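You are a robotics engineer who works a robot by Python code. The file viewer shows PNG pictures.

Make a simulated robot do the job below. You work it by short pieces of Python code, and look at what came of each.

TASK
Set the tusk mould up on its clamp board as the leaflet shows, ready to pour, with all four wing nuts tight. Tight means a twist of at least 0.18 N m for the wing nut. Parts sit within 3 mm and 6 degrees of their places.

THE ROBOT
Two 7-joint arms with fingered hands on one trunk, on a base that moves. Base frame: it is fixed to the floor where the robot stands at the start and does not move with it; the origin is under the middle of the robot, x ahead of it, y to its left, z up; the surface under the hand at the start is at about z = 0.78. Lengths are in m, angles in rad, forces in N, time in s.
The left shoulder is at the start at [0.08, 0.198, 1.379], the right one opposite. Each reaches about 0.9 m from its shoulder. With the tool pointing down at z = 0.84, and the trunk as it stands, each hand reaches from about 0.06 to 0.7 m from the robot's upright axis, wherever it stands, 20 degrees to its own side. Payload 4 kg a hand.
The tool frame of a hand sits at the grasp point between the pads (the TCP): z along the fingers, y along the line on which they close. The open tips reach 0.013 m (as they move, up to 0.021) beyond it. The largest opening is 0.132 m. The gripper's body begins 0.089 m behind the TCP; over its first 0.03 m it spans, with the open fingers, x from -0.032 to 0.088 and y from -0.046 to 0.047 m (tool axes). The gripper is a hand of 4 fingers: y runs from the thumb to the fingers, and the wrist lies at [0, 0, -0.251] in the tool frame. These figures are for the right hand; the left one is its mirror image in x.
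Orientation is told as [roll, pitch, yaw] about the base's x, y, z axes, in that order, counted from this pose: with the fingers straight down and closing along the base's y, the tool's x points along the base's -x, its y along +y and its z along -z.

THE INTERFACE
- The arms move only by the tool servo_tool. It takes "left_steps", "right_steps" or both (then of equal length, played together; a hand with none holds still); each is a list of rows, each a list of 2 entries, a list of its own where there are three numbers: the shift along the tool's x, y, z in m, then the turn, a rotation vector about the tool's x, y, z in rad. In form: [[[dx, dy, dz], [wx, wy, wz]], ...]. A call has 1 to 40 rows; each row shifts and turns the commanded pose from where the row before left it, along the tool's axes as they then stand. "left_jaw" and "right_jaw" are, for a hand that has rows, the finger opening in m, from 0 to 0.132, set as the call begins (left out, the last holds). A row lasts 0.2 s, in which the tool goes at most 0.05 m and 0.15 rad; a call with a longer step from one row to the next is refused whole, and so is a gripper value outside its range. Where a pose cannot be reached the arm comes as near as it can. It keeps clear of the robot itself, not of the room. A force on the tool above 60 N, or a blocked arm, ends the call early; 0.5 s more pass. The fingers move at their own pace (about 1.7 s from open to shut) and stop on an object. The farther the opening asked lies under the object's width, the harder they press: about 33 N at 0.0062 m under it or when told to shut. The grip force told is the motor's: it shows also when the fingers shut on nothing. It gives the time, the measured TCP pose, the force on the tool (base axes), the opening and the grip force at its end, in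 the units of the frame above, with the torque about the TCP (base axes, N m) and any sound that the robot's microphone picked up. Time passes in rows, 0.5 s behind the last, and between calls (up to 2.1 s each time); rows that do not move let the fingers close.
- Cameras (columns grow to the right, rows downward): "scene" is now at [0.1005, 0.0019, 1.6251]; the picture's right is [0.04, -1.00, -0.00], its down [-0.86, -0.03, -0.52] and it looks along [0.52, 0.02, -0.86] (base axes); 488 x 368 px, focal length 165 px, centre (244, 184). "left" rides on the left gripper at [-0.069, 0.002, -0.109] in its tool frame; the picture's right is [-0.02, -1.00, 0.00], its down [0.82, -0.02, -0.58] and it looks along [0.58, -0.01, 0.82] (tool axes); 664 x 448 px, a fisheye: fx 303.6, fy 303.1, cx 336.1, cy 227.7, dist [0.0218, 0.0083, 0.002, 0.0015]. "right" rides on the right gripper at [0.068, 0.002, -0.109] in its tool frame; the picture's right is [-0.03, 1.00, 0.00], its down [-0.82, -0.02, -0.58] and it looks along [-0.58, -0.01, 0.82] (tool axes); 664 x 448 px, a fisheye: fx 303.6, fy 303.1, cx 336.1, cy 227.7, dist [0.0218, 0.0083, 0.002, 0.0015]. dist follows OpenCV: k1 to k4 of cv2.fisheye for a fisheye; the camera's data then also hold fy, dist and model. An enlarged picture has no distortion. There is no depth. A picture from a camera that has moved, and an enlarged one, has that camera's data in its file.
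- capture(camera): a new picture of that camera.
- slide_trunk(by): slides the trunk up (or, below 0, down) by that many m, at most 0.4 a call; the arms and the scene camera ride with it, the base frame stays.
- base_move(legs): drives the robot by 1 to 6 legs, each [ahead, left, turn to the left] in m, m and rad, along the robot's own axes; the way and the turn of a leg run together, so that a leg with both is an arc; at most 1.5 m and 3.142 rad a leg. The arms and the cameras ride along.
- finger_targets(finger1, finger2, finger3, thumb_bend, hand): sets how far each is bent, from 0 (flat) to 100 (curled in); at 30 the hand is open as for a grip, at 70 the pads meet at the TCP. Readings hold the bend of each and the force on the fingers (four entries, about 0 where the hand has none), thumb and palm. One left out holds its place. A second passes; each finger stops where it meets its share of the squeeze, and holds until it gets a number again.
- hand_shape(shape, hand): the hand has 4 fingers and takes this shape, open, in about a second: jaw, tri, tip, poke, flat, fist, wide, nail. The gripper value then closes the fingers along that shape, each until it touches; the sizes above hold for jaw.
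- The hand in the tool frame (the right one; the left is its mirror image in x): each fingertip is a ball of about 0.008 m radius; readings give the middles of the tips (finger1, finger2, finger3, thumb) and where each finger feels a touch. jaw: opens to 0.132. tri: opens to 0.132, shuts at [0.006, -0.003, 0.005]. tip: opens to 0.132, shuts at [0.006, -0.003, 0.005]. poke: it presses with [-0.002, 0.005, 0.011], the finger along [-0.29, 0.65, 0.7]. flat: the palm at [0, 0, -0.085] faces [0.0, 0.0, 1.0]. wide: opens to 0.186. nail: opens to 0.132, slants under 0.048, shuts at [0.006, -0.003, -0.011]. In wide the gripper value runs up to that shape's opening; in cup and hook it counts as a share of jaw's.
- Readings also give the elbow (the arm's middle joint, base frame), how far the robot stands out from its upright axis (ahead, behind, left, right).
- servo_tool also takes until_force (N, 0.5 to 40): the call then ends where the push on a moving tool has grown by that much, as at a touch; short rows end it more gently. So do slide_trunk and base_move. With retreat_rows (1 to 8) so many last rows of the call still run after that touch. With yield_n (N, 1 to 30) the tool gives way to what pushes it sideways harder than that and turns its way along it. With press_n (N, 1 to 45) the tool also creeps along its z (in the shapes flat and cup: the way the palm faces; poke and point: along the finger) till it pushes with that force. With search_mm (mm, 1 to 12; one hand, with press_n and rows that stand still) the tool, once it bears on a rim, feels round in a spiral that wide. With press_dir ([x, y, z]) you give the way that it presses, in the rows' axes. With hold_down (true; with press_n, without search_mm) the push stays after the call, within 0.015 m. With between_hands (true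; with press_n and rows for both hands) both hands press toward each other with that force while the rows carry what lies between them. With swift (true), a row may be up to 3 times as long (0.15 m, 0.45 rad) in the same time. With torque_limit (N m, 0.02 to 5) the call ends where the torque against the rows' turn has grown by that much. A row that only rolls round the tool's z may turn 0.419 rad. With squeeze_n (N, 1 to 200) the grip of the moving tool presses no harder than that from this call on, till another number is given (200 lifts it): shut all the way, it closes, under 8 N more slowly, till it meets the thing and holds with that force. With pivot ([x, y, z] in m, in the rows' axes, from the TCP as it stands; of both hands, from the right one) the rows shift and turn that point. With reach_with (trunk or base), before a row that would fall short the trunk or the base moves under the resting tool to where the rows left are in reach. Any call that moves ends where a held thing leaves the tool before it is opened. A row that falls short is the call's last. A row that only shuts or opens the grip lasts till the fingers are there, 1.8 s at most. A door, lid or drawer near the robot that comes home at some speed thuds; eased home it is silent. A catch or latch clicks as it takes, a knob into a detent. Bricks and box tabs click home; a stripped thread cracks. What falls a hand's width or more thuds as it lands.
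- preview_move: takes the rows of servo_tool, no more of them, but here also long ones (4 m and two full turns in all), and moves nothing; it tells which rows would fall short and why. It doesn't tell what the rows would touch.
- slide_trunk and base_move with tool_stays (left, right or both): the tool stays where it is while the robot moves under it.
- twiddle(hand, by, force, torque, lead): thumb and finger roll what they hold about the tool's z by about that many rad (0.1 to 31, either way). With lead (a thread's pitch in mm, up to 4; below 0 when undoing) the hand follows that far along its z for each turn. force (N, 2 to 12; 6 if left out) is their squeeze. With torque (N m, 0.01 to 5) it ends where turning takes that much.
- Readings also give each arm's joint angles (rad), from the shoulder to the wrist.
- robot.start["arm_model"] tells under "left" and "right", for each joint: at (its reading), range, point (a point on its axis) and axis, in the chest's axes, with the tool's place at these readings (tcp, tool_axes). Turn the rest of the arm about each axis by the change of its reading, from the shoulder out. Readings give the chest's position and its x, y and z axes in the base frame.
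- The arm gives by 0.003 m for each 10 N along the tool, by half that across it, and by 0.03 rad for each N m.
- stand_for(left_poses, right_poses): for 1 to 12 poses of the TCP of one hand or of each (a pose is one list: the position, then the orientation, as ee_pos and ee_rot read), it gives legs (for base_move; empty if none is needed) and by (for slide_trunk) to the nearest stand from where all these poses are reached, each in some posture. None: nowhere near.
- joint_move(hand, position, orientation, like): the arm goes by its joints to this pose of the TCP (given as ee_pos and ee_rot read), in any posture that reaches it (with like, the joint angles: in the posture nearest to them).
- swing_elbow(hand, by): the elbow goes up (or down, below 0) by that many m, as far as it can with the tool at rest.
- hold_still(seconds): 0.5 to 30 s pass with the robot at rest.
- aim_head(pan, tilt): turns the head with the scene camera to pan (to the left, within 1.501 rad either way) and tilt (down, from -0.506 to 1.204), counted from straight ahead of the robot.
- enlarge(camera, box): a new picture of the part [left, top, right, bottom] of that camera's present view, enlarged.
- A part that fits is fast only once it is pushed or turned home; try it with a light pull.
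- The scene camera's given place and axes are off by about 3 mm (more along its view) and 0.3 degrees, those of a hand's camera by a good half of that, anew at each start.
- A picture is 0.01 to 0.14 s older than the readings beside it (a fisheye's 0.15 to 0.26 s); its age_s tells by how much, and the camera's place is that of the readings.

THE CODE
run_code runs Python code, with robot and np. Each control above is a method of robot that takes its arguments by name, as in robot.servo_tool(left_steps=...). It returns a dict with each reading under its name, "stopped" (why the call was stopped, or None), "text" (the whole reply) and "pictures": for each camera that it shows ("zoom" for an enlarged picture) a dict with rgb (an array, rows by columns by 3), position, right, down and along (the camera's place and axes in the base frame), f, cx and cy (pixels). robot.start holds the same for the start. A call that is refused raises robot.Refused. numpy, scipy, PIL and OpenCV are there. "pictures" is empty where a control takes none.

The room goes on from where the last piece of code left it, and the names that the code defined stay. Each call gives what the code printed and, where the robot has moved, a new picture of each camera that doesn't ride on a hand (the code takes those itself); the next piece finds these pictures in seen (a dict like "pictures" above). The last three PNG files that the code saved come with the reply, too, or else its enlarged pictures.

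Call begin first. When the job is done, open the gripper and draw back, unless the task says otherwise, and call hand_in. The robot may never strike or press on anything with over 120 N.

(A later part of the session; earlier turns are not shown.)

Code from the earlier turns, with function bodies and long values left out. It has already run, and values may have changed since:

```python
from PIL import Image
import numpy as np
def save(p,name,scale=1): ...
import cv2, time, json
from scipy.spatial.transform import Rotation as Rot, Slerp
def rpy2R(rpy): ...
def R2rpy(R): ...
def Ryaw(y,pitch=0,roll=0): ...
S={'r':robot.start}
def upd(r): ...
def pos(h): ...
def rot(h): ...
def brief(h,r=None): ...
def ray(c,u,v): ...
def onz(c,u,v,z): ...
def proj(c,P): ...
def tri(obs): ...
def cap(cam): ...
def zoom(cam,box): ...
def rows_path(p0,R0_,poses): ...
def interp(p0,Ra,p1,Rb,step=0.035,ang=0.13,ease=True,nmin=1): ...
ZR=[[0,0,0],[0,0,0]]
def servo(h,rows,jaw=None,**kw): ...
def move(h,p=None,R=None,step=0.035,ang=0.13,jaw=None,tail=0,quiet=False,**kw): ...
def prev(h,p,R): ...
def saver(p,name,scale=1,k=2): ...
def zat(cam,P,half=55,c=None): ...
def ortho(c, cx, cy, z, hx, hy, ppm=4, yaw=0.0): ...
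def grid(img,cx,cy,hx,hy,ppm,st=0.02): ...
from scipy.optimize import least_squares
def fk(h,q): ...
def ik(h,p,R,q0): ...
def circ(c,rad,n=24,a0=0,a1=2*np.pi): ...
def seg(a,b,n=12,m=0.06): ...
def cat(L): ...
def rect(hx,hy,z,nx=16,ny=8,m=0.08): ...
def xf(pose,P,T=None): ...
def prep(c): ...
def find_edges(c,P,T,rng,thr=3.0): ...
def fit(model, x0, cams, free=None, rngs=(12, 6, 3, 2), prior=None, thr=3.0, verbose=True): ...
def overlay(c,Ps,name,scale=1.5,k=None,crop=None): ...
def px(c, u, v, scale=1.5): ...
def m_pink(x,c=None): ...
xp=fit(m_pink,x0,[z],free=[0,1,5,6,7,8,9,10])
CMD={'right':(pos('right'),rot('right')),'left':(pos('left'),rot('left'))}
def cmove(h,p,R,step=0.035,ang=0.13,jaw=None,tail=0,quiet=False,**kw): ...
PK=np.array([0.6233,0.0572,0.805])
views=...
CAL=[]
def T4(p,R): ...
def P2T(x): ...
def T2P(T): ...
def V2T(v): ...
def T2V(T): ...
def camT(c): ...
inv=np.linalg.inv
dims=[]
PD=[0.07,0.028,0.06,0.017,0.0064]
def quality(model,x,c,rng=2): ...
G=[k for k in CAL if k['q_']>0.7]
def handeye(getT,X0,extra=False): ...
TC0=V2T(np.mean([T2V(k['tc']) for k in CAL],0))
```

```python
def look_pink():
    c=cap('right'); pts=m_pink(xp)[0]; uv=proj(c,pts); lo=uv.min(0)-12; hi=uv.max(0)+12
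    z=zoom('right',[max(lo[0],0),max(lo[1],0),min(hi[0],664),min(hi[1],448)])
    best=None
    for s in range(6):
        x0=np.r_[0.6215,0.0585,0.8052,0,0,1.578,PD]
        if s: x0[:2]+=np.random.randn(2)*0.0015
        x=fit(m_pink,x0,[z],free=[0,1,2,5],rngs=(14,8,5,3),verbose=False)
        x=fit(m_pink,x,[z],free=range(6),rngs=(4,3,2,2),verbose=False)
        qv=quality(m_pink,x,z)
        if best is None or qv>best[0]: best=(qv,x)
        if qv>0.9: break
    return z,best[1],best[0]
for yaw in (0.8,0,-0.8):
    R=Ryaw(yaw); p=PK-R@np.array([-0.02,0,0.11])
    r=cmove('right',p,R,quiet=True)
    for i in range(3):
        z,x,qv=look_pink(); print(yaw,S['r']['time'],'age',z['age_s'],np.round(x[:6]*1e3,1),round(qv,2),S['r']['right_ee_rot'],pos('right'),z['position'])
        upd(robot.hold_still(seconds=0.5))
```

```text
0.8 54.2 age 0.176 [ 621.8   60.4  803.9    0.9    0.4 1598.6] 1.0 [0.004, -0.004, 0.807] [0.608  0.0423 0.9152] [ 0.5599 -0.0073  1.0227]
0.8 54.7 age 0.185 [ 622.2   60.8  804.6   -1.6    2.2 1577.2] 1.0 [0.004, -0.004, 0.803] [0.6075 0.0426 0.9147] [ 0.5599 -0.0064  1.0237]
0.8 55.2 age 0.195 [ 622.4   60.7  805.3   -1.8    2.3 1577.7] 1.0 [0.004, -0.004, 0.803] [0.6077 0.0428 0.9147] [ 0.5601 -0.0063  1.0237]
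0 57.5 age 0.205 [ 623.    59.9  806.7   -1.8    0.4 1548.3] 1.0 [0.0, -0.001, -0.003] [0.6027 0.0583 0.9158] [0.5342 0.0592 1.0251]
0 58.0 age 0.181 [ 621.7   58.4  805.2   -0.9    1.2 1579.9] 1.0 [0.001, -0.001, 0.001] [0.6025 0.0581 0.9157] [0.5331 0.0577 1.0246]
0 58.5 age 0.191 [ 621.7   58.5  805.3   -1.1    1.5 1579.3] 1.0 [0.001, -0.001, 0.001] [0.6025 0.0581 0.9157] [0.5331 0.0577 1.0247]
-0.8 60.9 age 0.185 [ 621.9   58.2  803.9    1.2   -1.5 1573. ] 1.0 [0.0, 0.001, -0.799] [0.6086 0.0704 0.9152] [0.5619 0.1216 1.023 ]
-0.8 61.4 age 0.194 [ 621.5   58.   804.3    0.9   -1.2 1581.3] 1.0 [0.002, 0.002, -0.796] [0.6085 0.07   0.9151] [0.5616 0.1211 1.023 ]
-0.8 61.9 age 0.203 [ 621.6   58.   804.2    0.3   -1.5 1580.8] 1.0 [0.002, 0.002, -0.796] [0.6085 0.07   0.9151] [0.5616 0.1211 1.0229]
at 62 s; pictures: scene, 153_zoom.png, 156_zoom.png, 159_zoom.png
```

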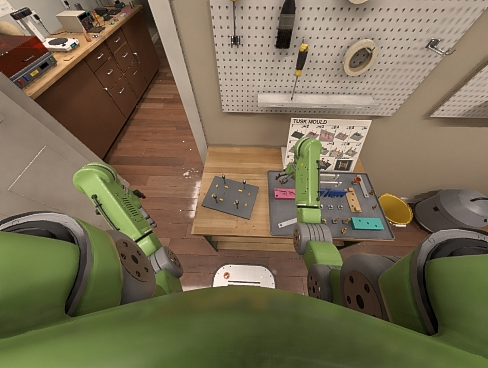

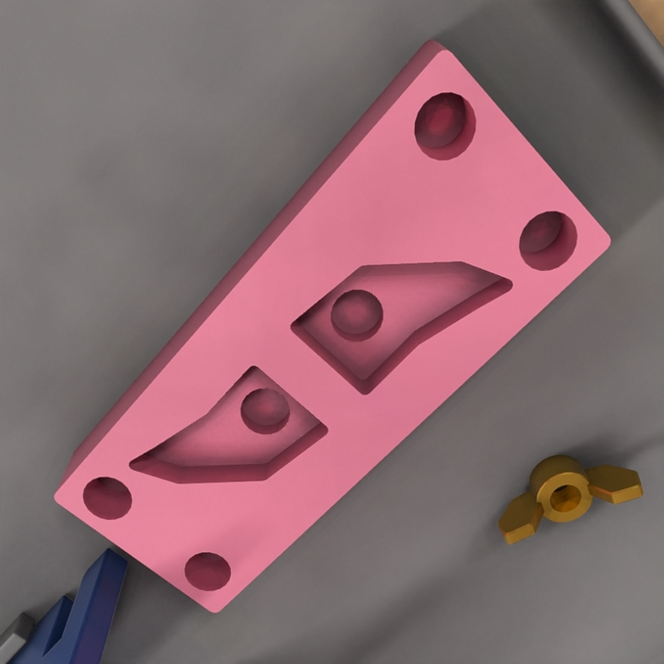

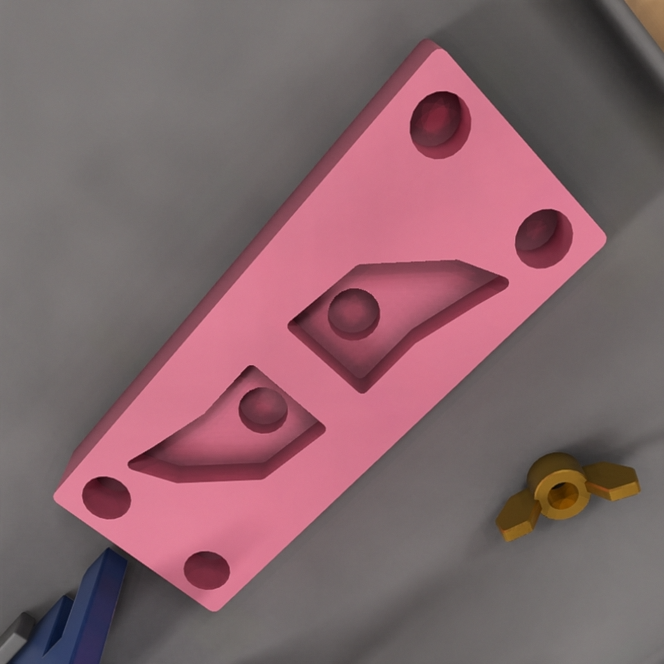

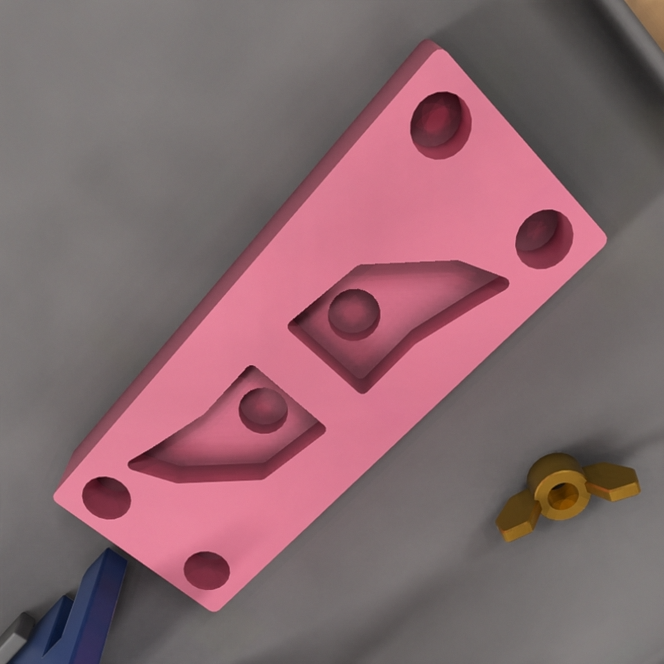

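```python
def hold(s=0.8): return upd(robot.hold_still(seconds=s))
def tiny(): Image.new('RGB',(8,8)).save('t.png')
views=[(-0.8,0.1,0,0.15,-0.05),(-1.57,0,0,0.11,-0.02),(-1.57,0.3,0,0.13,-0.03),(-2.3,0,0,0.11,-0.02),(-2.7,0,0,0.12,-0.0),(-1.57,0,0.3,0.14,-0.03),(-1.57,-0.3,0,0.14,-0.03),(-1.57,0,-0.3,0.14,-0.03),
(0,0,0,0.10,-0.02),(0,0.5,0,0.12,-0.02),(0,-0.45,0,0.13,-0.02),(0,0,0.4,0.15,-0.03),(0,0,-0.4,0.15,-0.03),(0,0.1,0,0.20,-0.07),(0,0,0,0.09,0.02),(0,0,0,0.17,0.02),(0,0,0,0.1,-0.08),
(0.8,0,0,0.11,-0.02),(1.57,0,0,0.11,-0.02),(1.57,0.3,0,0.14,-0.03),(1.57,0,0,0.06,-0.0),(1.57,0,0,0.18,-0.05),(2.3,0,0,0.11,-0.02),(2.7,0,0,0.11,0.0),(1.57,0,-0.3,0.14,-0.03),(1.57,-0.3,0,0.14,-0.03),(0.8,0.1,0,0.15,-0.05),(0,0,0,0.11,-0.03)]
CAL=[]
for yaw,pi,ro,d,xo in views:
    R=Ryaw(yaw,pi,ro); p=PK-R@np.array([xo,0,d])
    t=prev('right',p,R)
    if 'every row' not in t: print('skip',yaw,pi,ro,t[:150]); continue
    cmove('right',p,R,quiet=True); r=hold(1.0)
    z,x,qv=look_pink()
    CAL.append(dict(z=z,x=x,q_=qv,co=inv(camT(z))@P2T(x),p=pos('right'),R=rot('right'),cp=CMD['right'][0],cR=CMD['right'][1],q=r['right_joint angles'],ch=r['chest position'],ca=r['chest axes']))
G=[k for k in CAL if k['q_']>0.7]; print(len(G),len(CAL))
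def handeye(getT,X0,scale=True):
    def f(v,full=False):
        X=X0@V2T(v[:6]); O=P2T(np.r_[PK,0,0,1.578]+v[6:12]); E=[]
        for k in G:
            co=k['co'].copy(); co[:3,3]*=1+v[12]*scale
            Tt=O@inv(co)@inv(X); Tm=getT(k)
            E.append(np.r_[(Tm[:3,3]-Tt[:3,3])*1e3,Rot.from_matrix(Tm[:3,:3]@Tt[:3,:3].T).as_rotvec()*1e3])
        E=np.array(E)
        return E if full else np.r_[(E/[.6,.6,.6,2,2,2]).ravel(),v[12]]
    s=least_squares(f,np.zeros(13)); return s.x,f(s.x,True),np.sqrt(np.diag(inv(s.jac.T@s.jac)))
RES={}
for sc_ in (True,False):
  for name,g,X0 in [('cam',lambda k:camT(k['z']),np.eye(4)),('read',lambda k:T4(k['p'],k['R']),TC0),('cmd',lambda k:T4(k['cp'],k['cR']),TC0)]:
    v,E,sd=handeye(g,X0,sc_); print(name,np.round(v*1e3,2),'\n  res sd',E.std(0),'\n  sd',np.round(sd*1e3,2)); RES[name]=(v,E)
print(np.round(np.c_[RES['read'][1],RES['cmd'][1]],1))
tiny()
```

```text
skip 0 0.5 0 right hand would fall short: row 2 (row 2: the arm is stretched; short by 0.004 m and 0.035 rad; the last pose is in reach with the trunk moved by -0.
27 27
cam [-0.17  0.45 -5.72  0.7  -0.15  1.59 -3.29  1.64  4.32 -0.16  0.02 -0.09  3.72] 
  res sd [0.7452 0.5279 0.591  1.1447 1.1839 1.064 ] 
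  sd [0.18 0.39 0.92 0.4  0.89 1.19 0.15 0.15 0.56 0.39 0.39 1.41 3.19]
read [ 0.4   0.9  -4.85  0.65  0.4   1.04 -2.73  2.15  4.73 -0.27  0.2  -0.01 -1.66] 
  res sd [0.7098 0.6206 0.5887 1.1854 1.1648 0.8482] 
  sd [0.2  0.39 0.92 0.4  1.01 1.37 0.13 0.13 0.56 0.4  0.4  1.64 3.19]
cmd [ 0.48  0.97 -5.25  0.56 -0.65  1.79 -2.68  2.55  4.88  4.08  1.28 -1.15 -1.96] 
  res sd [0.4632 0.3943 0.4504 2.6555 2.3214 1.8658] 
  sd [0.2  0.39 0.92 0.4  1.01 1.37 0.13 0.13 0.56 0.4  0.4  1.64 3.19]
cam [-0.16  0.22 -4.8   0.7  -0.15  1.59 -3.3   1.63  4.32 -0.15  0.02 -0.09  0.  ] 
  res sd [0.7336 0.5186 0.6278 1.1462 1.1824 1.0641] 
  sd [   0.18    0.34    0.47    0.4     0.89    1.19    0.15    0.15    0.56    0.39    0.39    1.41 1000.  ]
read [ 0.4   1.   -5.27  0.65  0.4   1.04 -2.73  2.15  4.73 -0.27  0.2  -0.01  0.  ] 
  res sd [0.7152 0.6176 0.5883 1.1853 1.1649 0.8482] 
  sd [   0.2     0.34    0.47    0.4     1.01    1.37    0.13    0.13    0.56    0.4     0.4     1.64 1000.  ]
cmd [ 0.47  1.09 -5.74  0.56 -0.65  1.79 -2.68  2.56  4.88  4.08  1.28 -1.15  0.  ] 
  res sd [0.464  0.3998 0.4503 2.6556 2.3214 1.8658] 
  sd [   0.2     0.34    0.47    0.4     1.01    1.37    0.13    0.13    0.56    0.4     0.4     1.64 1000.  ]
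[[-0.7 -1.2  0.   1.6 -1.1  0.5 -0.7 -0.1 -0.6 -3.3  0.6 -3.7]
 [ 1.5 -0.6  0.   1.  -1.3  0.6 -0.4  0.3 -0.3 -2.   0.8  1.5]
 [ 0.2  0.6 -0.   0.6 -0.9  0.2 -0.5 -0.1 -0.6  2.7 -1.6  2.2]
 [-1.1  0.6  0.2  0.2 -0.4  1.2 -0.3 -0.2  0.1 -2.8 -3.2  1.2]
 [-0.3 -0.9 -0.7 -1.5  2.3 -1.3  0.6 -0.1 -0.3 -0.5  1.4 -0.4]
 [-0.3  1.2  1.   0.1  2.8 -0.4 -0.6 -0.3 -0.4  5.5 -1.1  0.6]
 [-0.1 -0.2 -0.2  0.2  1.2 -0.9  0.1 -0.7  0.2 -3.8 -1.1  0.3]
 [ 0.5 -0.3 -0.5  0.1  1.   1.   0.7 -0.4  0.8  4.8  2.   1. ]
 [-0.4 -1.  -0.1  0.7  0.1  0.5  0.2  0.2  0.3 -0.6  2.7  1.4]
 [ 0.8  0.5  1.2  0.6 -1.7 -0.8 -0.3  0.1 -0.9  1.  -1.2  0.6]
 [ 1.1  0.3 -0.5 -0.   0.6  1.2 -0.2  0.  -0.7  3.6 -0.4 -1.8]
 [ 0.2  0.7  0.7 -0.7 -1.   0.1  0.2 -0.5 -0.2  2.   1.1 -0.8]
 [-0.5  0.4  0.7  1.2 -2.4  0.8 -0.5 -0.4  0.5  0.8  1.2  3.8]
 [-0.6  0.1  0.1  2.  -0.2  1.2  0.1  0.2 -0.4 -3.3 -0.6  0.1]
 [-1.5  0.5 -0.2  0.6  0.6  0.1 -0.1  0.2  0.1 -3.8 -0.8  0. ]
 [ 0.3 -1.   0.6 -0.9  0.1  0.5  0.6  0.3  0.1 -3.2 -1.3  0.4]
 [ 0.1  0.   0.8 -0.4  0.3 -0.4  0.5  0.9 -0.  -1.1  2.7  0.6]
 [-1.4  0.7 -0.2 -1.7 -0.8 -0.9  0.2 -0.4 -0.3 -3.5 -4.5 -2. ]
 [ 1.   0.1  1.   1.  -0.8 -1.6  0.1 -0.4  0.5 -0.8 -0.2 -2.2]
 [ 0.7  0.6  0.4  1.3  0.3 -0.4 -0.6 -0.1  0.4 -0.5  0.5  0.6]
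 [-0.1  0.1 -0.8  0.6 -0.8 -1.4  1.  -0.4 -0.4 -1.2  0.4  0.5]
 [ 0.8  0.1 -0.4 -1.3  0.5 -0.4  0.2  0.1  0.4  0.6  4.4 -1.5]
 [-0.2 -0.2 -0.6  0.4  1.2 -0.8  0.5 -0.4  0.3  1.3  4.8  3.2]
 [-0.1 -0.6 -0.7 -2.6  0.9  0.3 -0.3  0.1  0.   1.  -4.9  0.3]
 [ 0.1 -0.9 -0.5 -2.5 -0.4  1.5  0.2  0.7 -0.1  1.7  0.  -3.2]
 [ 0.1 -0.1 -0.6 -0.8 -1.2 -0.2 -0.7  0.6  0.9 -0.1  2.5  1.2]
 [ 0.2  0.5 -0.7 -1.6  0.5 -0.8  0.2  0.8  0.6  4.1 -2.9 -3.8]]
at 132 s; pictures: scene, t.png
```

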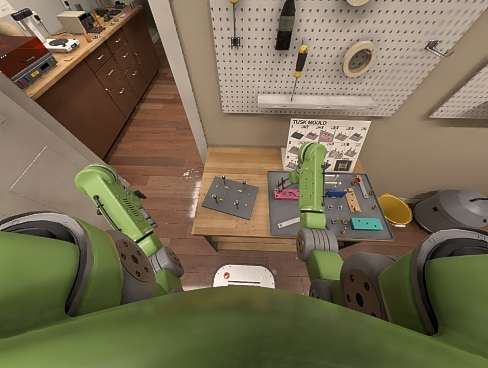

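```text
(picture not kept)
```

```python
vr=RES['read'][0]; vcm=RES['cmd'][0]; vc=RES['cam'][0]
X={'right':TC0@V2T((vr[:6]+vcm[:6])/2*np.array([1,1,1,0,0,0])+vr[:6]*np.array([0,0,0,1,1,1]))}
X['right']=TC0@V2T(vr[:6])
# given camera -> tool
Dg={'right':inv(X['right']@inv(V2T(np.zeros(6))))}
acc=[T2V(inv(camT(k['z']))@(P2T(np.r_[PK,0,0,1.578]+vr[6:12])@inv(k['co']))) for k in G]; DC={'right':V2T(np.mean(acc,0))}; print(np.mean(acc,0)*1e3)
# rebase the commanded pose
Tt=[P2T(np.r_[PK,0,0,1.578]+vr[6:12])@inv(k['co'])@inv(X['right']) for k in G]
def f(v): return np.concatenate([np.r_[((V2T(v)@T4(k['cp'],k['cR']))[:3,3]-t[:3,3])/.45e-3,Rot.from_matrix((V2T(v)@T4(k['cp'],k['cR']))[:3,:3]@t[:3,:3].T).as_rotvec()/2.3e-3] for k,t in zip(G,Tt)])
g=least_squares(f,np.zeros(6)).x; Tn=V2T(g)@T4(*CMD['right']); CMD['right']=(Tn[:3,3],Tn[:3,:3]); print(g*1e3)
def toolT(h,c,usecmd=True):
    Ta=T4(pos(h),rot(h)); Tb=camT(c)@DC[h]@inv(X[h])
    R=Ta[:3,:3]@Rot.from_rotvec(0.5*Rot.from_matrix(Ta[:3,:3].T@Tb[:3,:3]).as_rotvec()).as_matrix()
    p=(Ta[:3,3]+Tb[:3,3])/2
    if usecmd and np.linalg.norm(CMD[h][0]-p)<0.002: p=0.6*p+0.4*CMD[h][0]
    return T4(p,R)
def fixcam(h,c,usecmd=True):
    Tt=toolT(h,c,usecmd); Tc=Tt@X[h]; c=dict(c); c['raw']=camT(c)
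    c['position']=Tc[:3,3]; c['right'],c['down'],c['along']=Tc[:3,0],Tc[:3,1],Tc[:3,2]; c['tool']=Tt; c['cmd']=CMD[h]
    return c
def rcap(h='right',usecmd=True): return fixcam(h,cap(h),usecmd)
def rzoom(P,h='right',mar=12,minhalf=50,c=None,usecmd=True):
    c=c or rcap(h,usecmd); uv=proj(c,np.atleast_2d(P)); lo=uv.min(0)-mar; hi=uv.max(0)+mar
    m=(lo+hi)/2; hf=np.maximum((hi-lo)/2,minhalf); lo=m-hf; hi=m+hf
    return fixcam(h,zoom(h,[max(lo[0],0),max(lo[1],0),min(hi[0],664),min(hi[1],448)]),usecmd)
cmove('right',[0.58,0.15,0.98],Ryaw(-0.1),quiet=True)
cmove('right',[0.57,0.35,0.98],Ryaw(-0.27,0.15)); hold()
c=rcap(); saver(c,'a.png',1.2)
zb1=rzoom([[0.5,0.23,0.8],[0.7,0.47,0.8],[0.52,0.47,0.8],[0.7,0.23,0.8]],mar=5); saver(zb1,'b.png',1.5)
```

```text
[-0.0458  0.6025 -5.0004  0.6739 -0.1467  1.4876]
[ 3.4264  0.2792 -2.4638  0.9505 -4.3579  0.0403]
right t 135.3 p [0.5702 0.3507 0.9778] rpy [-0.003  0.152 -0.268] F [0.3, -0.3, 0.6] T [0.02, -0.02, 0.01] w 0.1318 g 0.0 stop None
at 136 s; pictures: scene, a.png, b.png
```

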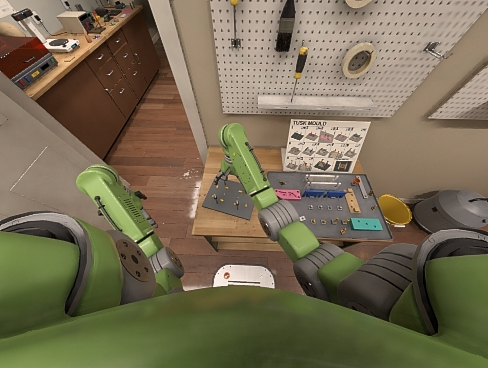

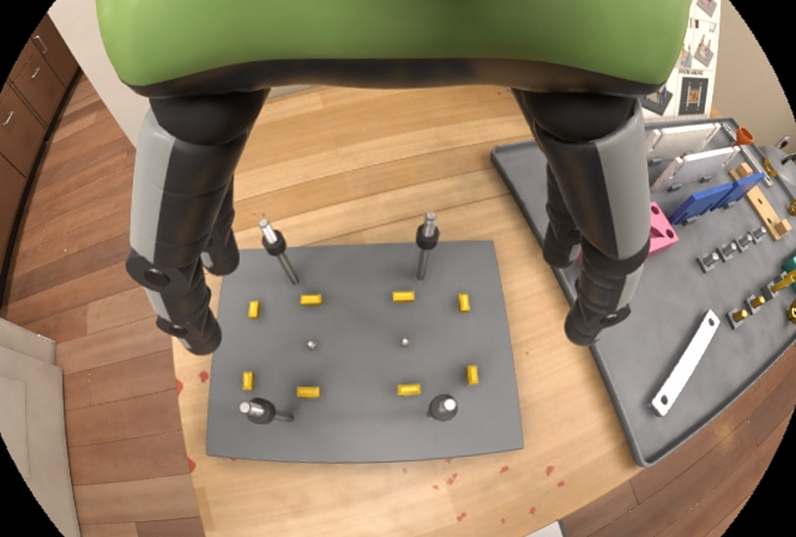

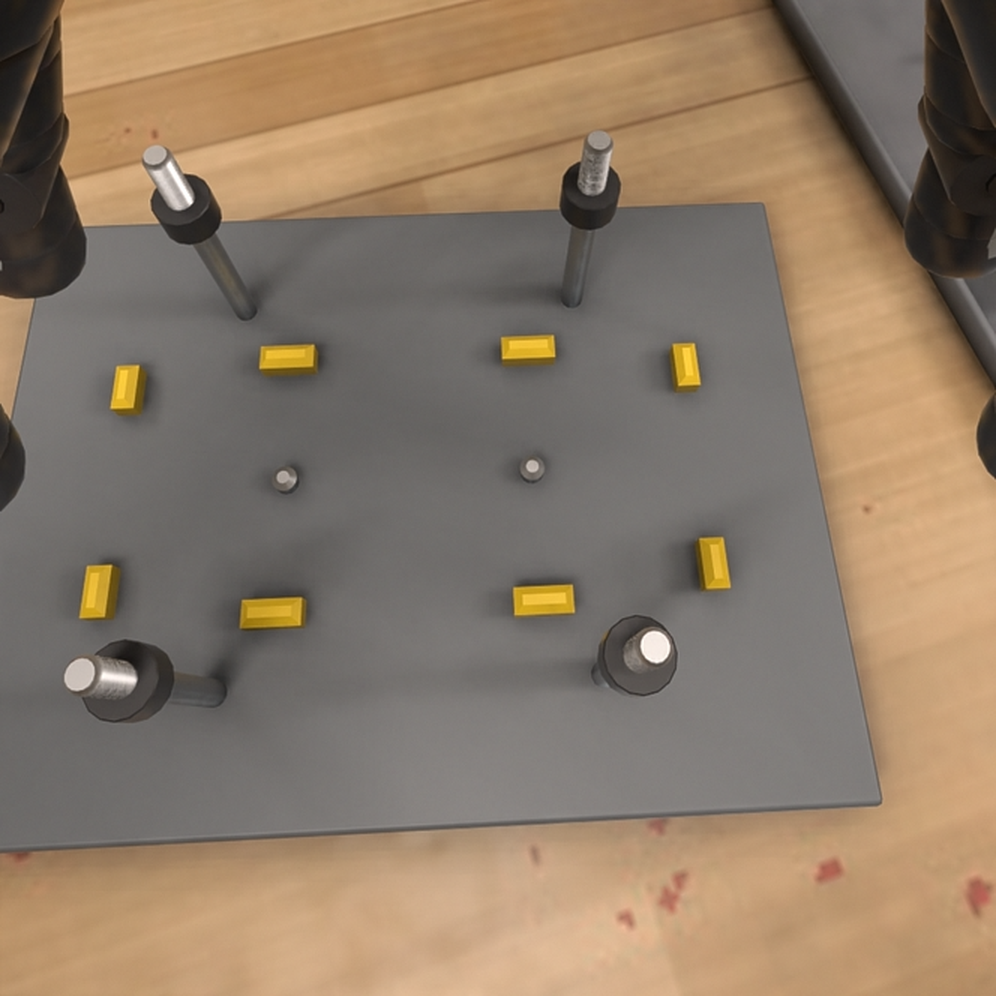

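```python
BC=np.array([0.60,0.365,0.80])
def bpts(z=0.8): return np.array([BC+Rot.from_euler('z',-0.27).apply([i*0.075,j*0.105,0])+[0,0,k] for i in(-1,1) for j in(-1,1) for k in (0,)]+[BC+Rot.from_euler('z',-0.27).apply([i*0.07,j*0.065,0])+[0,0,0.095] for i in(-1,1) for j in(-1,1)])
BV=[]
for yaw,pi,d,xo in [(-0.27,0.0,0.17,-0.03),(-0.27,-0.3,0.19,-0.03),(0.6,0.,0.17,-0.03),(1.3,0,0.17,-0.03),(1.3,0.2,0.19,-0.04),(0.3,0.25,0.2,-0.04),(-1.0,0,0.17,-0.03),(-1.84,0,0.17,-0.03),(-0.27,0.1,0.17,-0.03)]:
    R=Ryaw(yaw,pi); p=BC-R@np.array([xo,0,d])
    t=prev('right',p,R)
    if 'every row' not in t: print('skip',yaw,pi,t[:150]); continue
    cmove('right',p,R,quiet=True); hold(1.0)
    BV.append(rzoom(bpts(),mar=5))
saver(BV[0],'a.png',1.5); saver(BV[3],'b.png',1.5)
```

```text
at 161 s; pictures: scene, a.png, b.png
```

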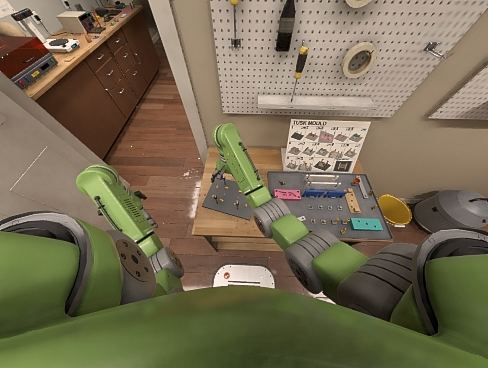

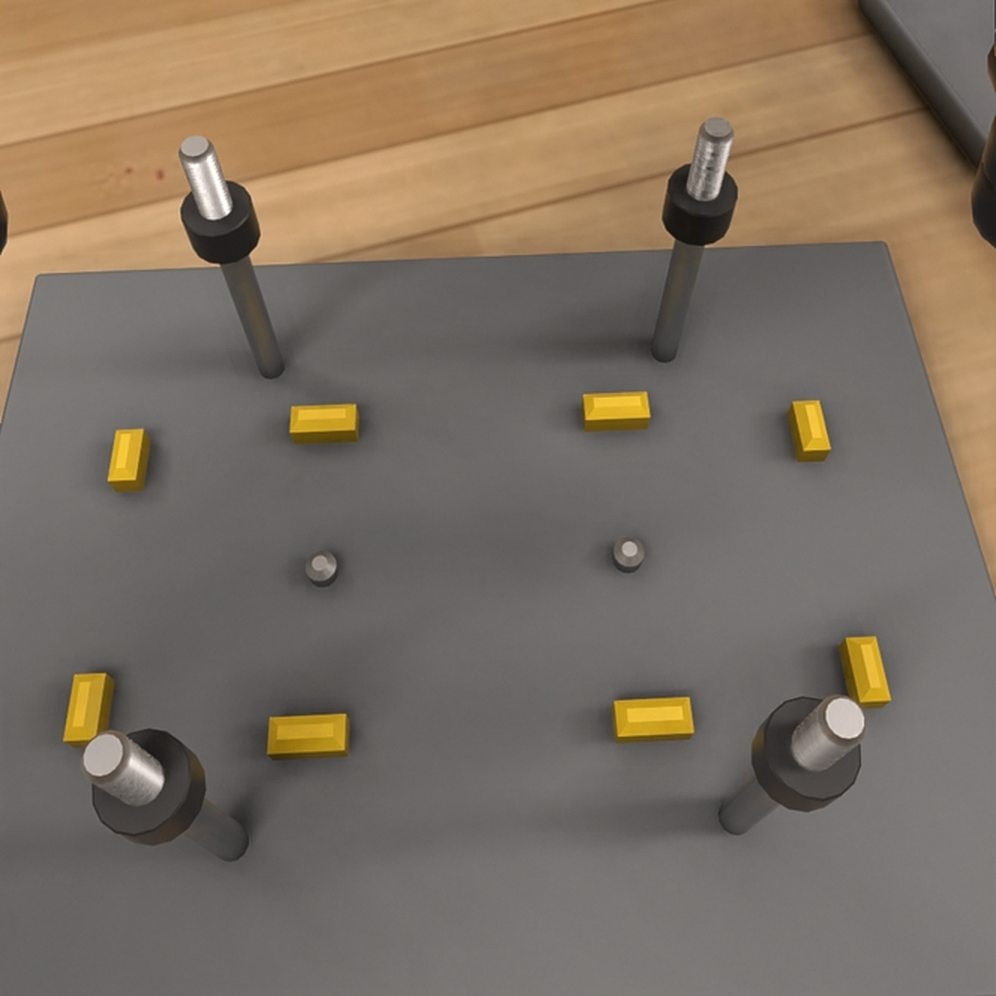

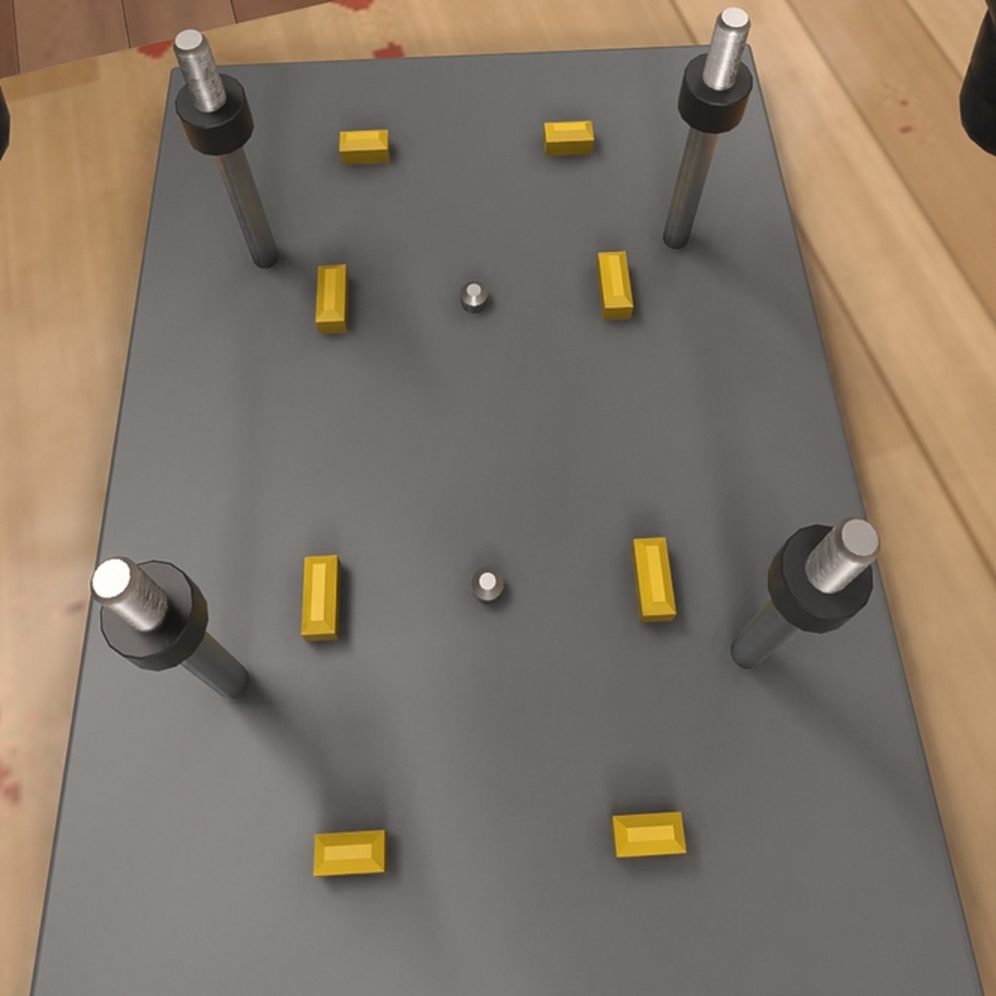

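```python
def tr2(c1,a,c2,b,s=1.5): return tri([(c1,*px(c1,*a,s)),(c2,*px(c2,*b,s))])
F={}
for n,a,b in [('sFL',(196,146),(734,17)),('sFR',(716,127),(859,536)),('sNL',(102,755),(189,38)),('sNR',(845,718),(111,578)),('pL',(319,564),(474,290)),('pR',(629,548),(487,581)),
 ('aFL',(323,413),(615,277)),('aFR',(617,401),(655,577)),('aNL',(307,730),(331,291)),('aNR',(654,713),(319,595)),('eFL',(126,450),(569,127)),('eFR',(812,421),(650,833)),('eNR',(867,668),(348,852)),('eNL',(86,705),(363,136)),('cFL',(37,275),(748,45))]:
    F[n],e=tr2(BV[0],a,BV[3],b); print(n,F[n],e)
c0=np.mean([F[k] for k in F if k[0] in 'ae'],0); d=F['eFL']+F['eNL']-F['eFR']-F['eNR']; by=np.arctan2(d[1],d[0]); print(c0,by,by-np.pi/2)
for n in F: print(n,np.round(Rot.from_euler('z',-by).apply(F[n]-c0)*1e3,1))
```

```text
sFL [0.6727 0.4109 0.8978] [0.49, 0.49]
sFR [0.645  0.2991 0.8967] [0.13, 0.13]
sNL [0.553  0.4416 0.8982] [0.36, 0.36]
sNR [0.5244 0.3294 0.8976] [0.04, 0.04]
pL [0.6087 0.4092 0.8041] [0.27, 0.27]
pR [0.589  0.3315 0.8048] [0.05, 0.05]
aFL [0.6482 0.3993 0.8081] [0.02, 0.02]
aFR [0.6286 0.32   0.8064] [0.31, 0.31]
aNL [0.5693 0.4194 0.8074] [0.12, 0.12]
aNR [0.5492 0.3403 0.8063] [0.28, 0.28]
eFL [0.6527 0.4524 0.8091] [0.45, 0.45]
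eFR [0.6073 0.271  0.8067] [0.1, 0.1]
eNR [0.5441 0.2871 0.8053] [0.18, 0.18]
eNL [0.59   0.4682 0.8089] [0.73, 0.73]
cFL [0.7276 0.4756 0.7966] [0.22, 0.22]
[0.5987 0.3697 0.8073] 1.3240801482103388 -0.24671617858455774
sFL [ 58.1 -61.7  90.5]
sFR [-57.2 -62.2  89.4]
sNL [58.5 61.9 90.9]
sNR [-57.2  62.2  90.3]
pL [40.7 -0.1 -3.2]
pR [-39.4   0.1  -2.5]
aFL [ 40.8 -40.8   0.8]
aFR [-40.9 -41.2  -0.9]
aNL [41.  40.6  0.1]
aNR [-40.6  40.8  -1. ]
eFL [ 93.4 -32.2   1.8]
eFR [-93.6 -32.5  -0.6]
eNR [-93.4  32.8  -2. ]
eNL [93.4 32.5  1.7]
cFL [134.1 -99.1 -10.7]
at 161 s; pictures: none, as the robot has not moved
```

```python
def rectat(cx,cy,hx,hy,z,nx=4,ny=2,m=0.2):
    return [(P+[cx,cy,0],T) for P,T in rect(hx,hy,z,nx,ny,m)]
def board_prims(d,parts='asep'):
    ax,ay,ex,ey,zt,tl,tw,zs,sl,sw,pxx,pz,pr,sx,sy,sz,sr,hx,hy=d[:19]; L=[]
    for i in(-1,1):
        if 'p' in parts: L.append(circ([i*pxx,0,pz],pr,8))
        for j in(-1,1):
            if 'a' in parts: L+=rectat(i*ax,j*ay,tl,tw,zt)+rectat(i*ax,j*ay,sl,sw,zs,5,3)
            if 'e' in parts: L+=rectat(i*ex,j*ey,tw,tl,zt,2,4)+rectat(i*ex,j*ey,sw,sl,zs,3,5)
            if 's' in parts: L.append(circ([i*sx,j*sy,sz],sr,14))
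    if 'o' in parts: L+=rect(hx,hy,0,20,16)
    return cat(L)
BD=np.array([40.9,40.9,93.4,32.5,10,6,1.4,7,9,4.2,40,7,1.9,58,62,100,3.1,135,100])*1e-3
B0=np.array([0.5987,0.3700,0.7973,0,0,1.324])
def m_b1(x,c=None): return xf(x[:6],*board_prims(BD,'asep'))
xs=[]
for c in BV:
    x=fit(m_b1,B0,[c],free=[0,1,2,5],rngs=(6,4),verbose=False); x=fit(m_b1,x,[c],rngs=(3,2),verbose=False); xs.append(x)
for i,c in enumerate(BV): c['i']=i
n=len(BV)
def m_bj(x,c): return xf(x[19+6*c['i']:25+6*c['i']],*board_prims(x[:19],'asepo'))
x0=np.r_[BD,np.concatenate(xs)]
t0=time.time()
free=[i for i in range(len(x0)) if i not in (13,)]
xj=fit(m_bj,x0,BV,free=free,rngs=(3,2,2),verbose=False); print(time.time()-t0)
print(np.round(xj[:19]*1e3,2)); Ps=xj[19:].reshape(-1,6); print(np.round(Ps*1e3,1)); print(Ps.mean(0),Ps.std(0)*1e3)
print([round(quality(m_bj,xj,c),2) for c in BV])
overlay(BV[0],m_bj(xj,BV[0])[0],'a.png')
```

```text
78.2256133556366
[ 41.02  41.01  94.32  33.91  11.24   6.48   1.45   8.49   9.04   3.92  40.02   8.05   1.93  58.    62.02 101.17   2.96 134.74  99.75]
[[ 598.9  370.   795.5   -0.6    1.2 1322.2]
 [ 599.5  370.6  796.3   -0.4    0.3 1322.3]
 [ 599.   370.7  796.7   -0.1    0.1 1322. ]
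 [ 598.9  370.2  796.7   -0.2   -0.5 1321.7]
 [ 599.2  370.6  796.5   -0.1   -0.7 1322. ]
 [ 598.5  370.3  797.3   -0.2    0.9 1321.7]
 [ 599.5  370.2  796.7    0.3    0.6 1321. ]
 [ 599.   370.4  796.9   -1.3   -0.6 1320.8]
 [ 599.   369.7  796.8   -0.5    0.8 1321.6]]
[ 0.5991  0.3703  0.7966 -0.0004  0.0002  1.3217] [0.2775 0.2859 0.4454 0.4182 0.684  0.4749]
[np.float64(0.79), np.float64(0.76), np.float64(0.9), np.float64(0.87), np.float64(0.82), np.float64(0.9), np.float64(0.89), np.float64(0.84), np.float64(0.8)]
at 161 s; pictures: a.png
```

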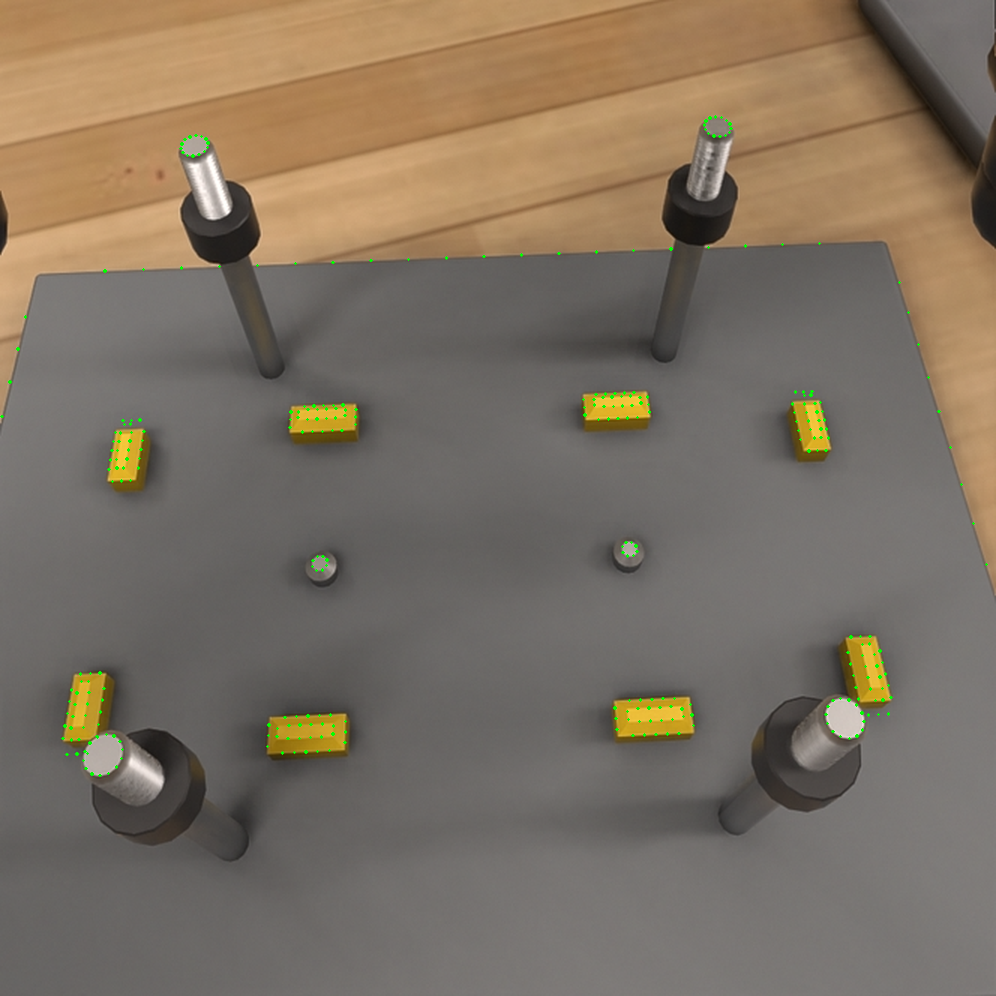

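```python
def camin(c,T):  # camera expressed in the frame T
    Tc=inv(T)@camT(c); d=dict(c); prep(c); d['g']=c['g']; d['position']=Tc[:3,3]; d['right'],d['down'],d['along']=Tc[:3,0],Tc[:3,1],Tc[:3,2]; return d
BVb=[camin(c,P2T(Ps[i])) for i,c in enumerate(BV)]
def m_end(x,c=None):
    ex,ey,zt,tl,tw,zs,sl,sw=x; L=[]
    for i in(-1,1):
        for j in(-1,1): L+=rectat(i*ex,j*ey,tw,tl,zt,2,4)+rectat(i*ex,j*ey,sw,sl,zs,3,5)
    return cat(L)
xe=fit(m_end,np.array([94.3,32.5,11.2,5.5,1.45,8.5,8,3.9])*1e-3,BVb,rngs=(3,2,2))
def m_col(x,c=None):
    return cat([circ([i*.058,j*.062,x[0]],x[1],24) for i in(-1,1) for j in(-1,1)])
xc=fit(m_col,[0.079,0.008],BVb,rngs=(8,5,3,2),thr=2)
PV=[camin(k['z'],P2T(k['x'])) for k in G]
def m_pb(x,c):
    L=[]; p=c['position']
    if p[0]>0.09: L.append(seg([.07,-.028,x[0]],[.07,.028,x[0]],8,.15))
    if p[0]<-0.09: L.append(seg([-.07,-.028,x[0]],[-.07,.028,x[0]],8,.15))
    L.append(seg([-.07,.028*np.sign(p[1]),x[0]],[.07,.028*np.sign(p[1]),x[0]],12,.15))
    return cat(L)
sel=[c for c in PV if abs(c['position'][1])>0.07]
xb=fit(m_pb,[-0.024],sel,rngs=(8,4,2))
def m_core(x,c=None): return cat([circ([x[0],x[1],x[2]],x[3],20),circ([-x[0],-x[1],x[2]],x[3],20)])
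xk=fit(m_core,[0.017,0.001,-0.008,0.0064],PV,rngs=(10,6,3,2),thr=2)
a=overlay(PV[8],[m_core(xk)[0],m_pb(xb,PV[8])[0]],None,1); b=overlay(BVb[0],[m_col(xc)[0],m_end(xe)[0]],None,1)
def side(ims,name):
    W=sum(i.width for i in ims);H=max(i.height for i in ims);o=Image.new('RGB',(W,H));x=0
    for i in ims: o.paste(i,(x,0));x+=i.width
    o.save(name)
side([a,b],'a.png')
```

```text
fit n 984 of 1008 med px 0.07 in1px 0.98 x [0.0943 0.0325 0.0111 0.005  0.0013 0.0085 0.0075 0.0038] sd*1e3 [0.01 0.01 0.03 0.01 0.01 0.02 0.01 0.01]
fit n 782 of 864 med px 0.25 in1px 0.83 x [0.0788 0.0084] sd*1e3 [0.02 0.01]
fit n 158 of 160 med px 0.15 in1px 0.88 x [-0.025] sd*1e3 [0.03]
fit n 1049 of 1080 med px 0.06 in1px 0.99 x [ 0.017  -0.     -0.0101  0.0064] sd*1e3 [0.   0.   0.01 0.  ]
at 161 s; pictures: a.png
```

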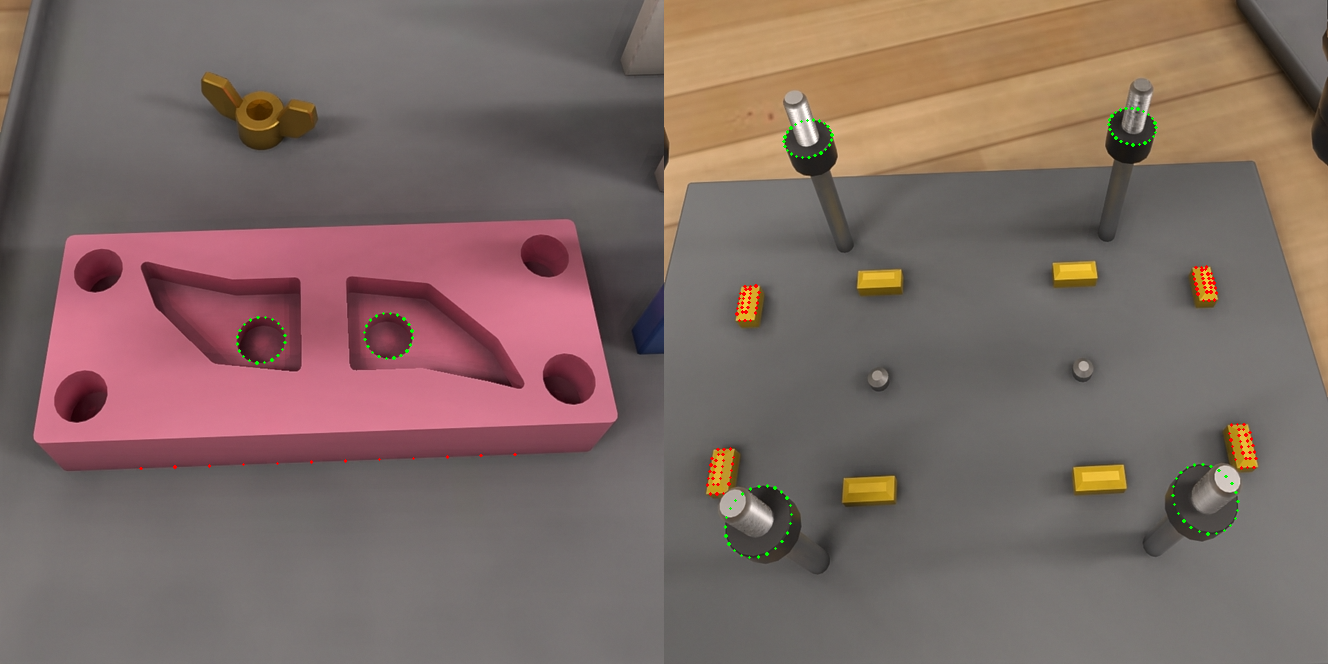

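```python
BD=xj[:19].copy(); BE=xe.copy(); BOARD=np.array([0.5991,0.3703,0.7966,0,0,1.3217]); TB=P2T(BOARD)
def board_prims(parts='asep'):
    ax,ay,_,_,zt,tl,tw,zs,sl,sw,pxx,pz,pr,sx,sy,sz,sr,hx,hy=BD; L=[]
    for i in(-1,1):
        if 'p' in parts: L.append(circ([i*pxx,0,pz],pr,8))
        for j in(-1,1):
            if 'a' in parts: L+=rectat(i*ax,j*ay,tl,tw,zt)+rectat(i*ax,j*ay,sl,sw,zs,5,3)
            if 's' in parts: L.append(circ([i*sx,j*sy,sz],sr,14))
    if 'e' in parts: L.append(m_end(BE))
    if 'o' in parts: L+=rect(hx,hy,0,20,16)
    return cat(L)
def rigid(P,T):
    return lambda x,c=None: xf(x[:6],P,T)
def bp(x,y,z): return (TB@np.array([x,y,z,1]))[:3]
BY=BOARD[5]
PINK=np.r_[PK,0,0,1.578]+vr[6:12]; print(PINK)
pinkP=cat(rect(.07,.028,0)+[circ([i*.06,j*.017,0],.0064,16) for i in(-1,1) for j in(-1,1)]+[circ([i*.017,0,-.0101],.0064,16) for i in(-1,1)])
mP=rigid(*pinkP)
cmove('right',[0.6,0.15,0.97],Ryaw(0.9),quiet=True)
cmove('right',[PINK[0],PINK[1],0.87],Ryaw(1.578),jaw=0.074); hold()
z=rzoom(mP(PINK)[0]); x=fit(mP,PINK,[z],rngs=(6,3,2))
cmove('right',[PINK[0],PINK[1],0.804],Ryaw(1.578),step=0.012); r=hold()
print(r['right_fingertips'],r['right_finger forces'])
c=rcap(); saver(c,'a.png',1.5)
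```

```text
[ 0.6206  0.0593  0.8097 -0.0003  0.0002  1.578 ]
right t 166.1 p [0.6211 0.0588 0.8686] rpy [0.001 0.002 1.578] F [-0.3, 0.1, 0.4] T [0.0, 0.0, 0.01] w 0.0735 g 0.0 stop None
fit n 144 of 144 med px 0.09 in1px 1.00 x [0.6204 0.0598 0.8098 0.0003 0.001  1.5788] sd*1e3 [0.01 0.01 0.05 1.5  0.75 0.19]
!! off by [ 0.002  -0.0007  0.0154] None []
right t 168.5 p [0.6226 0.0586 0.8194] rpy [ 0.026 -0.009  1.576] F [-1.7, -0.8, 31.4] T [0.37, 1.59, 0.05] w 0.0749 g 0.1 stop None
[[0.0182, 0.0466, 0.0063], [-0.0179, 0.0482, 0.0056], [-0.0186, -0.0453, 0.0054], [0.0176, -0.0448, 0.0061]] [3.3, 35.9, 0.0, 0.0, 0.0, 0.1]
at 169 s; pictures: scene, a.png
```

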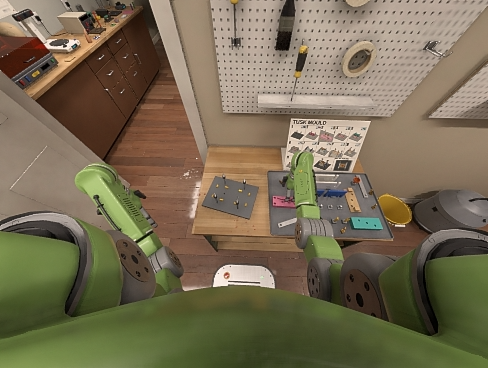

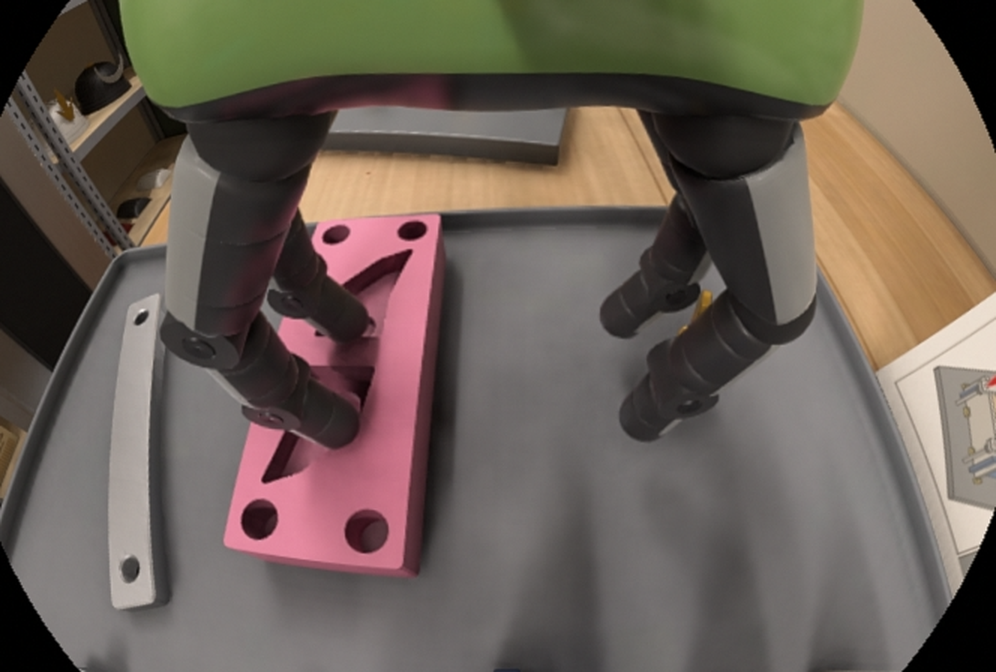

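```python
print(S['r']['text'][S['r']['text'].find('right_ee_pos'):])
zs=zat('scene',[0.6,0.06,0.8],half=30); a=Image.fromarray(zs['rgb'])
b=overlay(z,mP(x)[0],None,1)
r=servo('right',[[[0,0,-0.008],[0,0,0]]]*8); brief('right'); print(r['text'][r['text'].find('right_ee_pos'):]); hold(); brief('right')
c2=rcap(usecmd=False); saver(c2,'b.png',1.2)
side([a,b],'a.png')
```

```text
right_ee_pos: [0.6213, 0.0602, 0.823]
right_ee_rot: [0.034, -0.015, 1.575]
right_ft_force: [-2.7, -2.7, 35.5]
right_mean force: [-2.37, -2.34, 33.09]
right_wrist_torque: [0.55, 1.81, 0.15]
right_grip_width: 0.0757
right_grasp_force: 0.0
right_shape: jaw
right_bend: [47.0, 46.0, 48.0, 47.0]
right_finger forces: [3.3, 35.9, 0.0, 0.0, 0.0, 0.1]
right_fingertips: [[0.0182, 0.0466, 0.0063], [-0.0179, 0.0482, 0.0056], [-0.0186, -0.0453, 0.0054], [0.0176, -0.0448, 0.0061]]
right_touch: [[0.0231, 0.0477, 0.0135], [-0.0149, 0.0499, 0.0138], -, -]
right_joint angles: [0.059, 0.131, 0.565, 0.932, 2.468, 2.049, -0.749]
right_elbow: [0.3245, 0.0752, 1.0897]
trunk travel left (down, up): [-0.768, 0.072]
robot x, y, heading: [0.0908, 0.2738, 0.005]
stands out: [0.607, 0.275, 0.504, 0.316]
chest position: [0.0854, 0.28, 1.3629]
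chest axes: [[1.0, 0.0021, 0.002], [-0.0021, 1.0, -0.0013], [-0.002, 0.0013, 1.0]]
head pan, tilt: [0.04, 1.026]
right t 171.4 p [0.6204 0.0586 0.8669] rpy [0.    0.    1.574] F [-0.9, -0.7, -0.2] T [0.01, 0.01, 0.0] w 0.0738 g 0.0 stop None
right_ee_pos: [0.6204, 0.0586, 0.8669]
right_ee_rot: [0.0, 0.0, 1.574]
right_ft_force: [-0.9, -0.7, -0.2]
right_wrist_torque: [0.01, 0.01, 0.0]
right_grip_width: 0.0738
right_grasp_force: 0.0
right_shape: jaw
right_bend: [48.0, 48.0, 48.0, 48.0]
right_finger forces: [0.0, 0.1, 0.1, 0.0, 0.1, 0.0]
right_fingertips: [[0.0182, 0.0455, 0.0052], [-0.0174, 0.045, 0.0043], [-0.0186, -0.0453, 0.0054], [0.0176, -0.0448, 0.0061]]
right_joint angles: [0.051, 0.021, 0.717, 1.031, 2.358, 2.21, -0.836]
right_elbow: [0.3112, 0.0716, 1.0938]
right joints allow a turn about the tool's z of: [3.84, -2.269]
trunk travel left (down, up): [-0.768, 0.072]
robot x, y, heading: [0.0908, 0.2738, 0.005]
stands out: [0.603, 0.275, 0.503, 0.315]
chest position: [0.0905, 0.2777, 1.3611]
chest axes: [[1.0, 0.0022, -0.0016], [-0.0022, 1.0, -0.0004], [0.0016, 0.0004, 1.0]]
head pan, tilt: [0.04, 1.026]
right t 172.2 p [0.6207 0.0588 0.8669] rpy [0.001 0.    1.576] F [-0.5, 0.7, 0.2] T [0.01, 0.01, 0.0] w 0.0738 g 0.0 stop None
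at 172 s; pictures: scene, b.png, a.png
```

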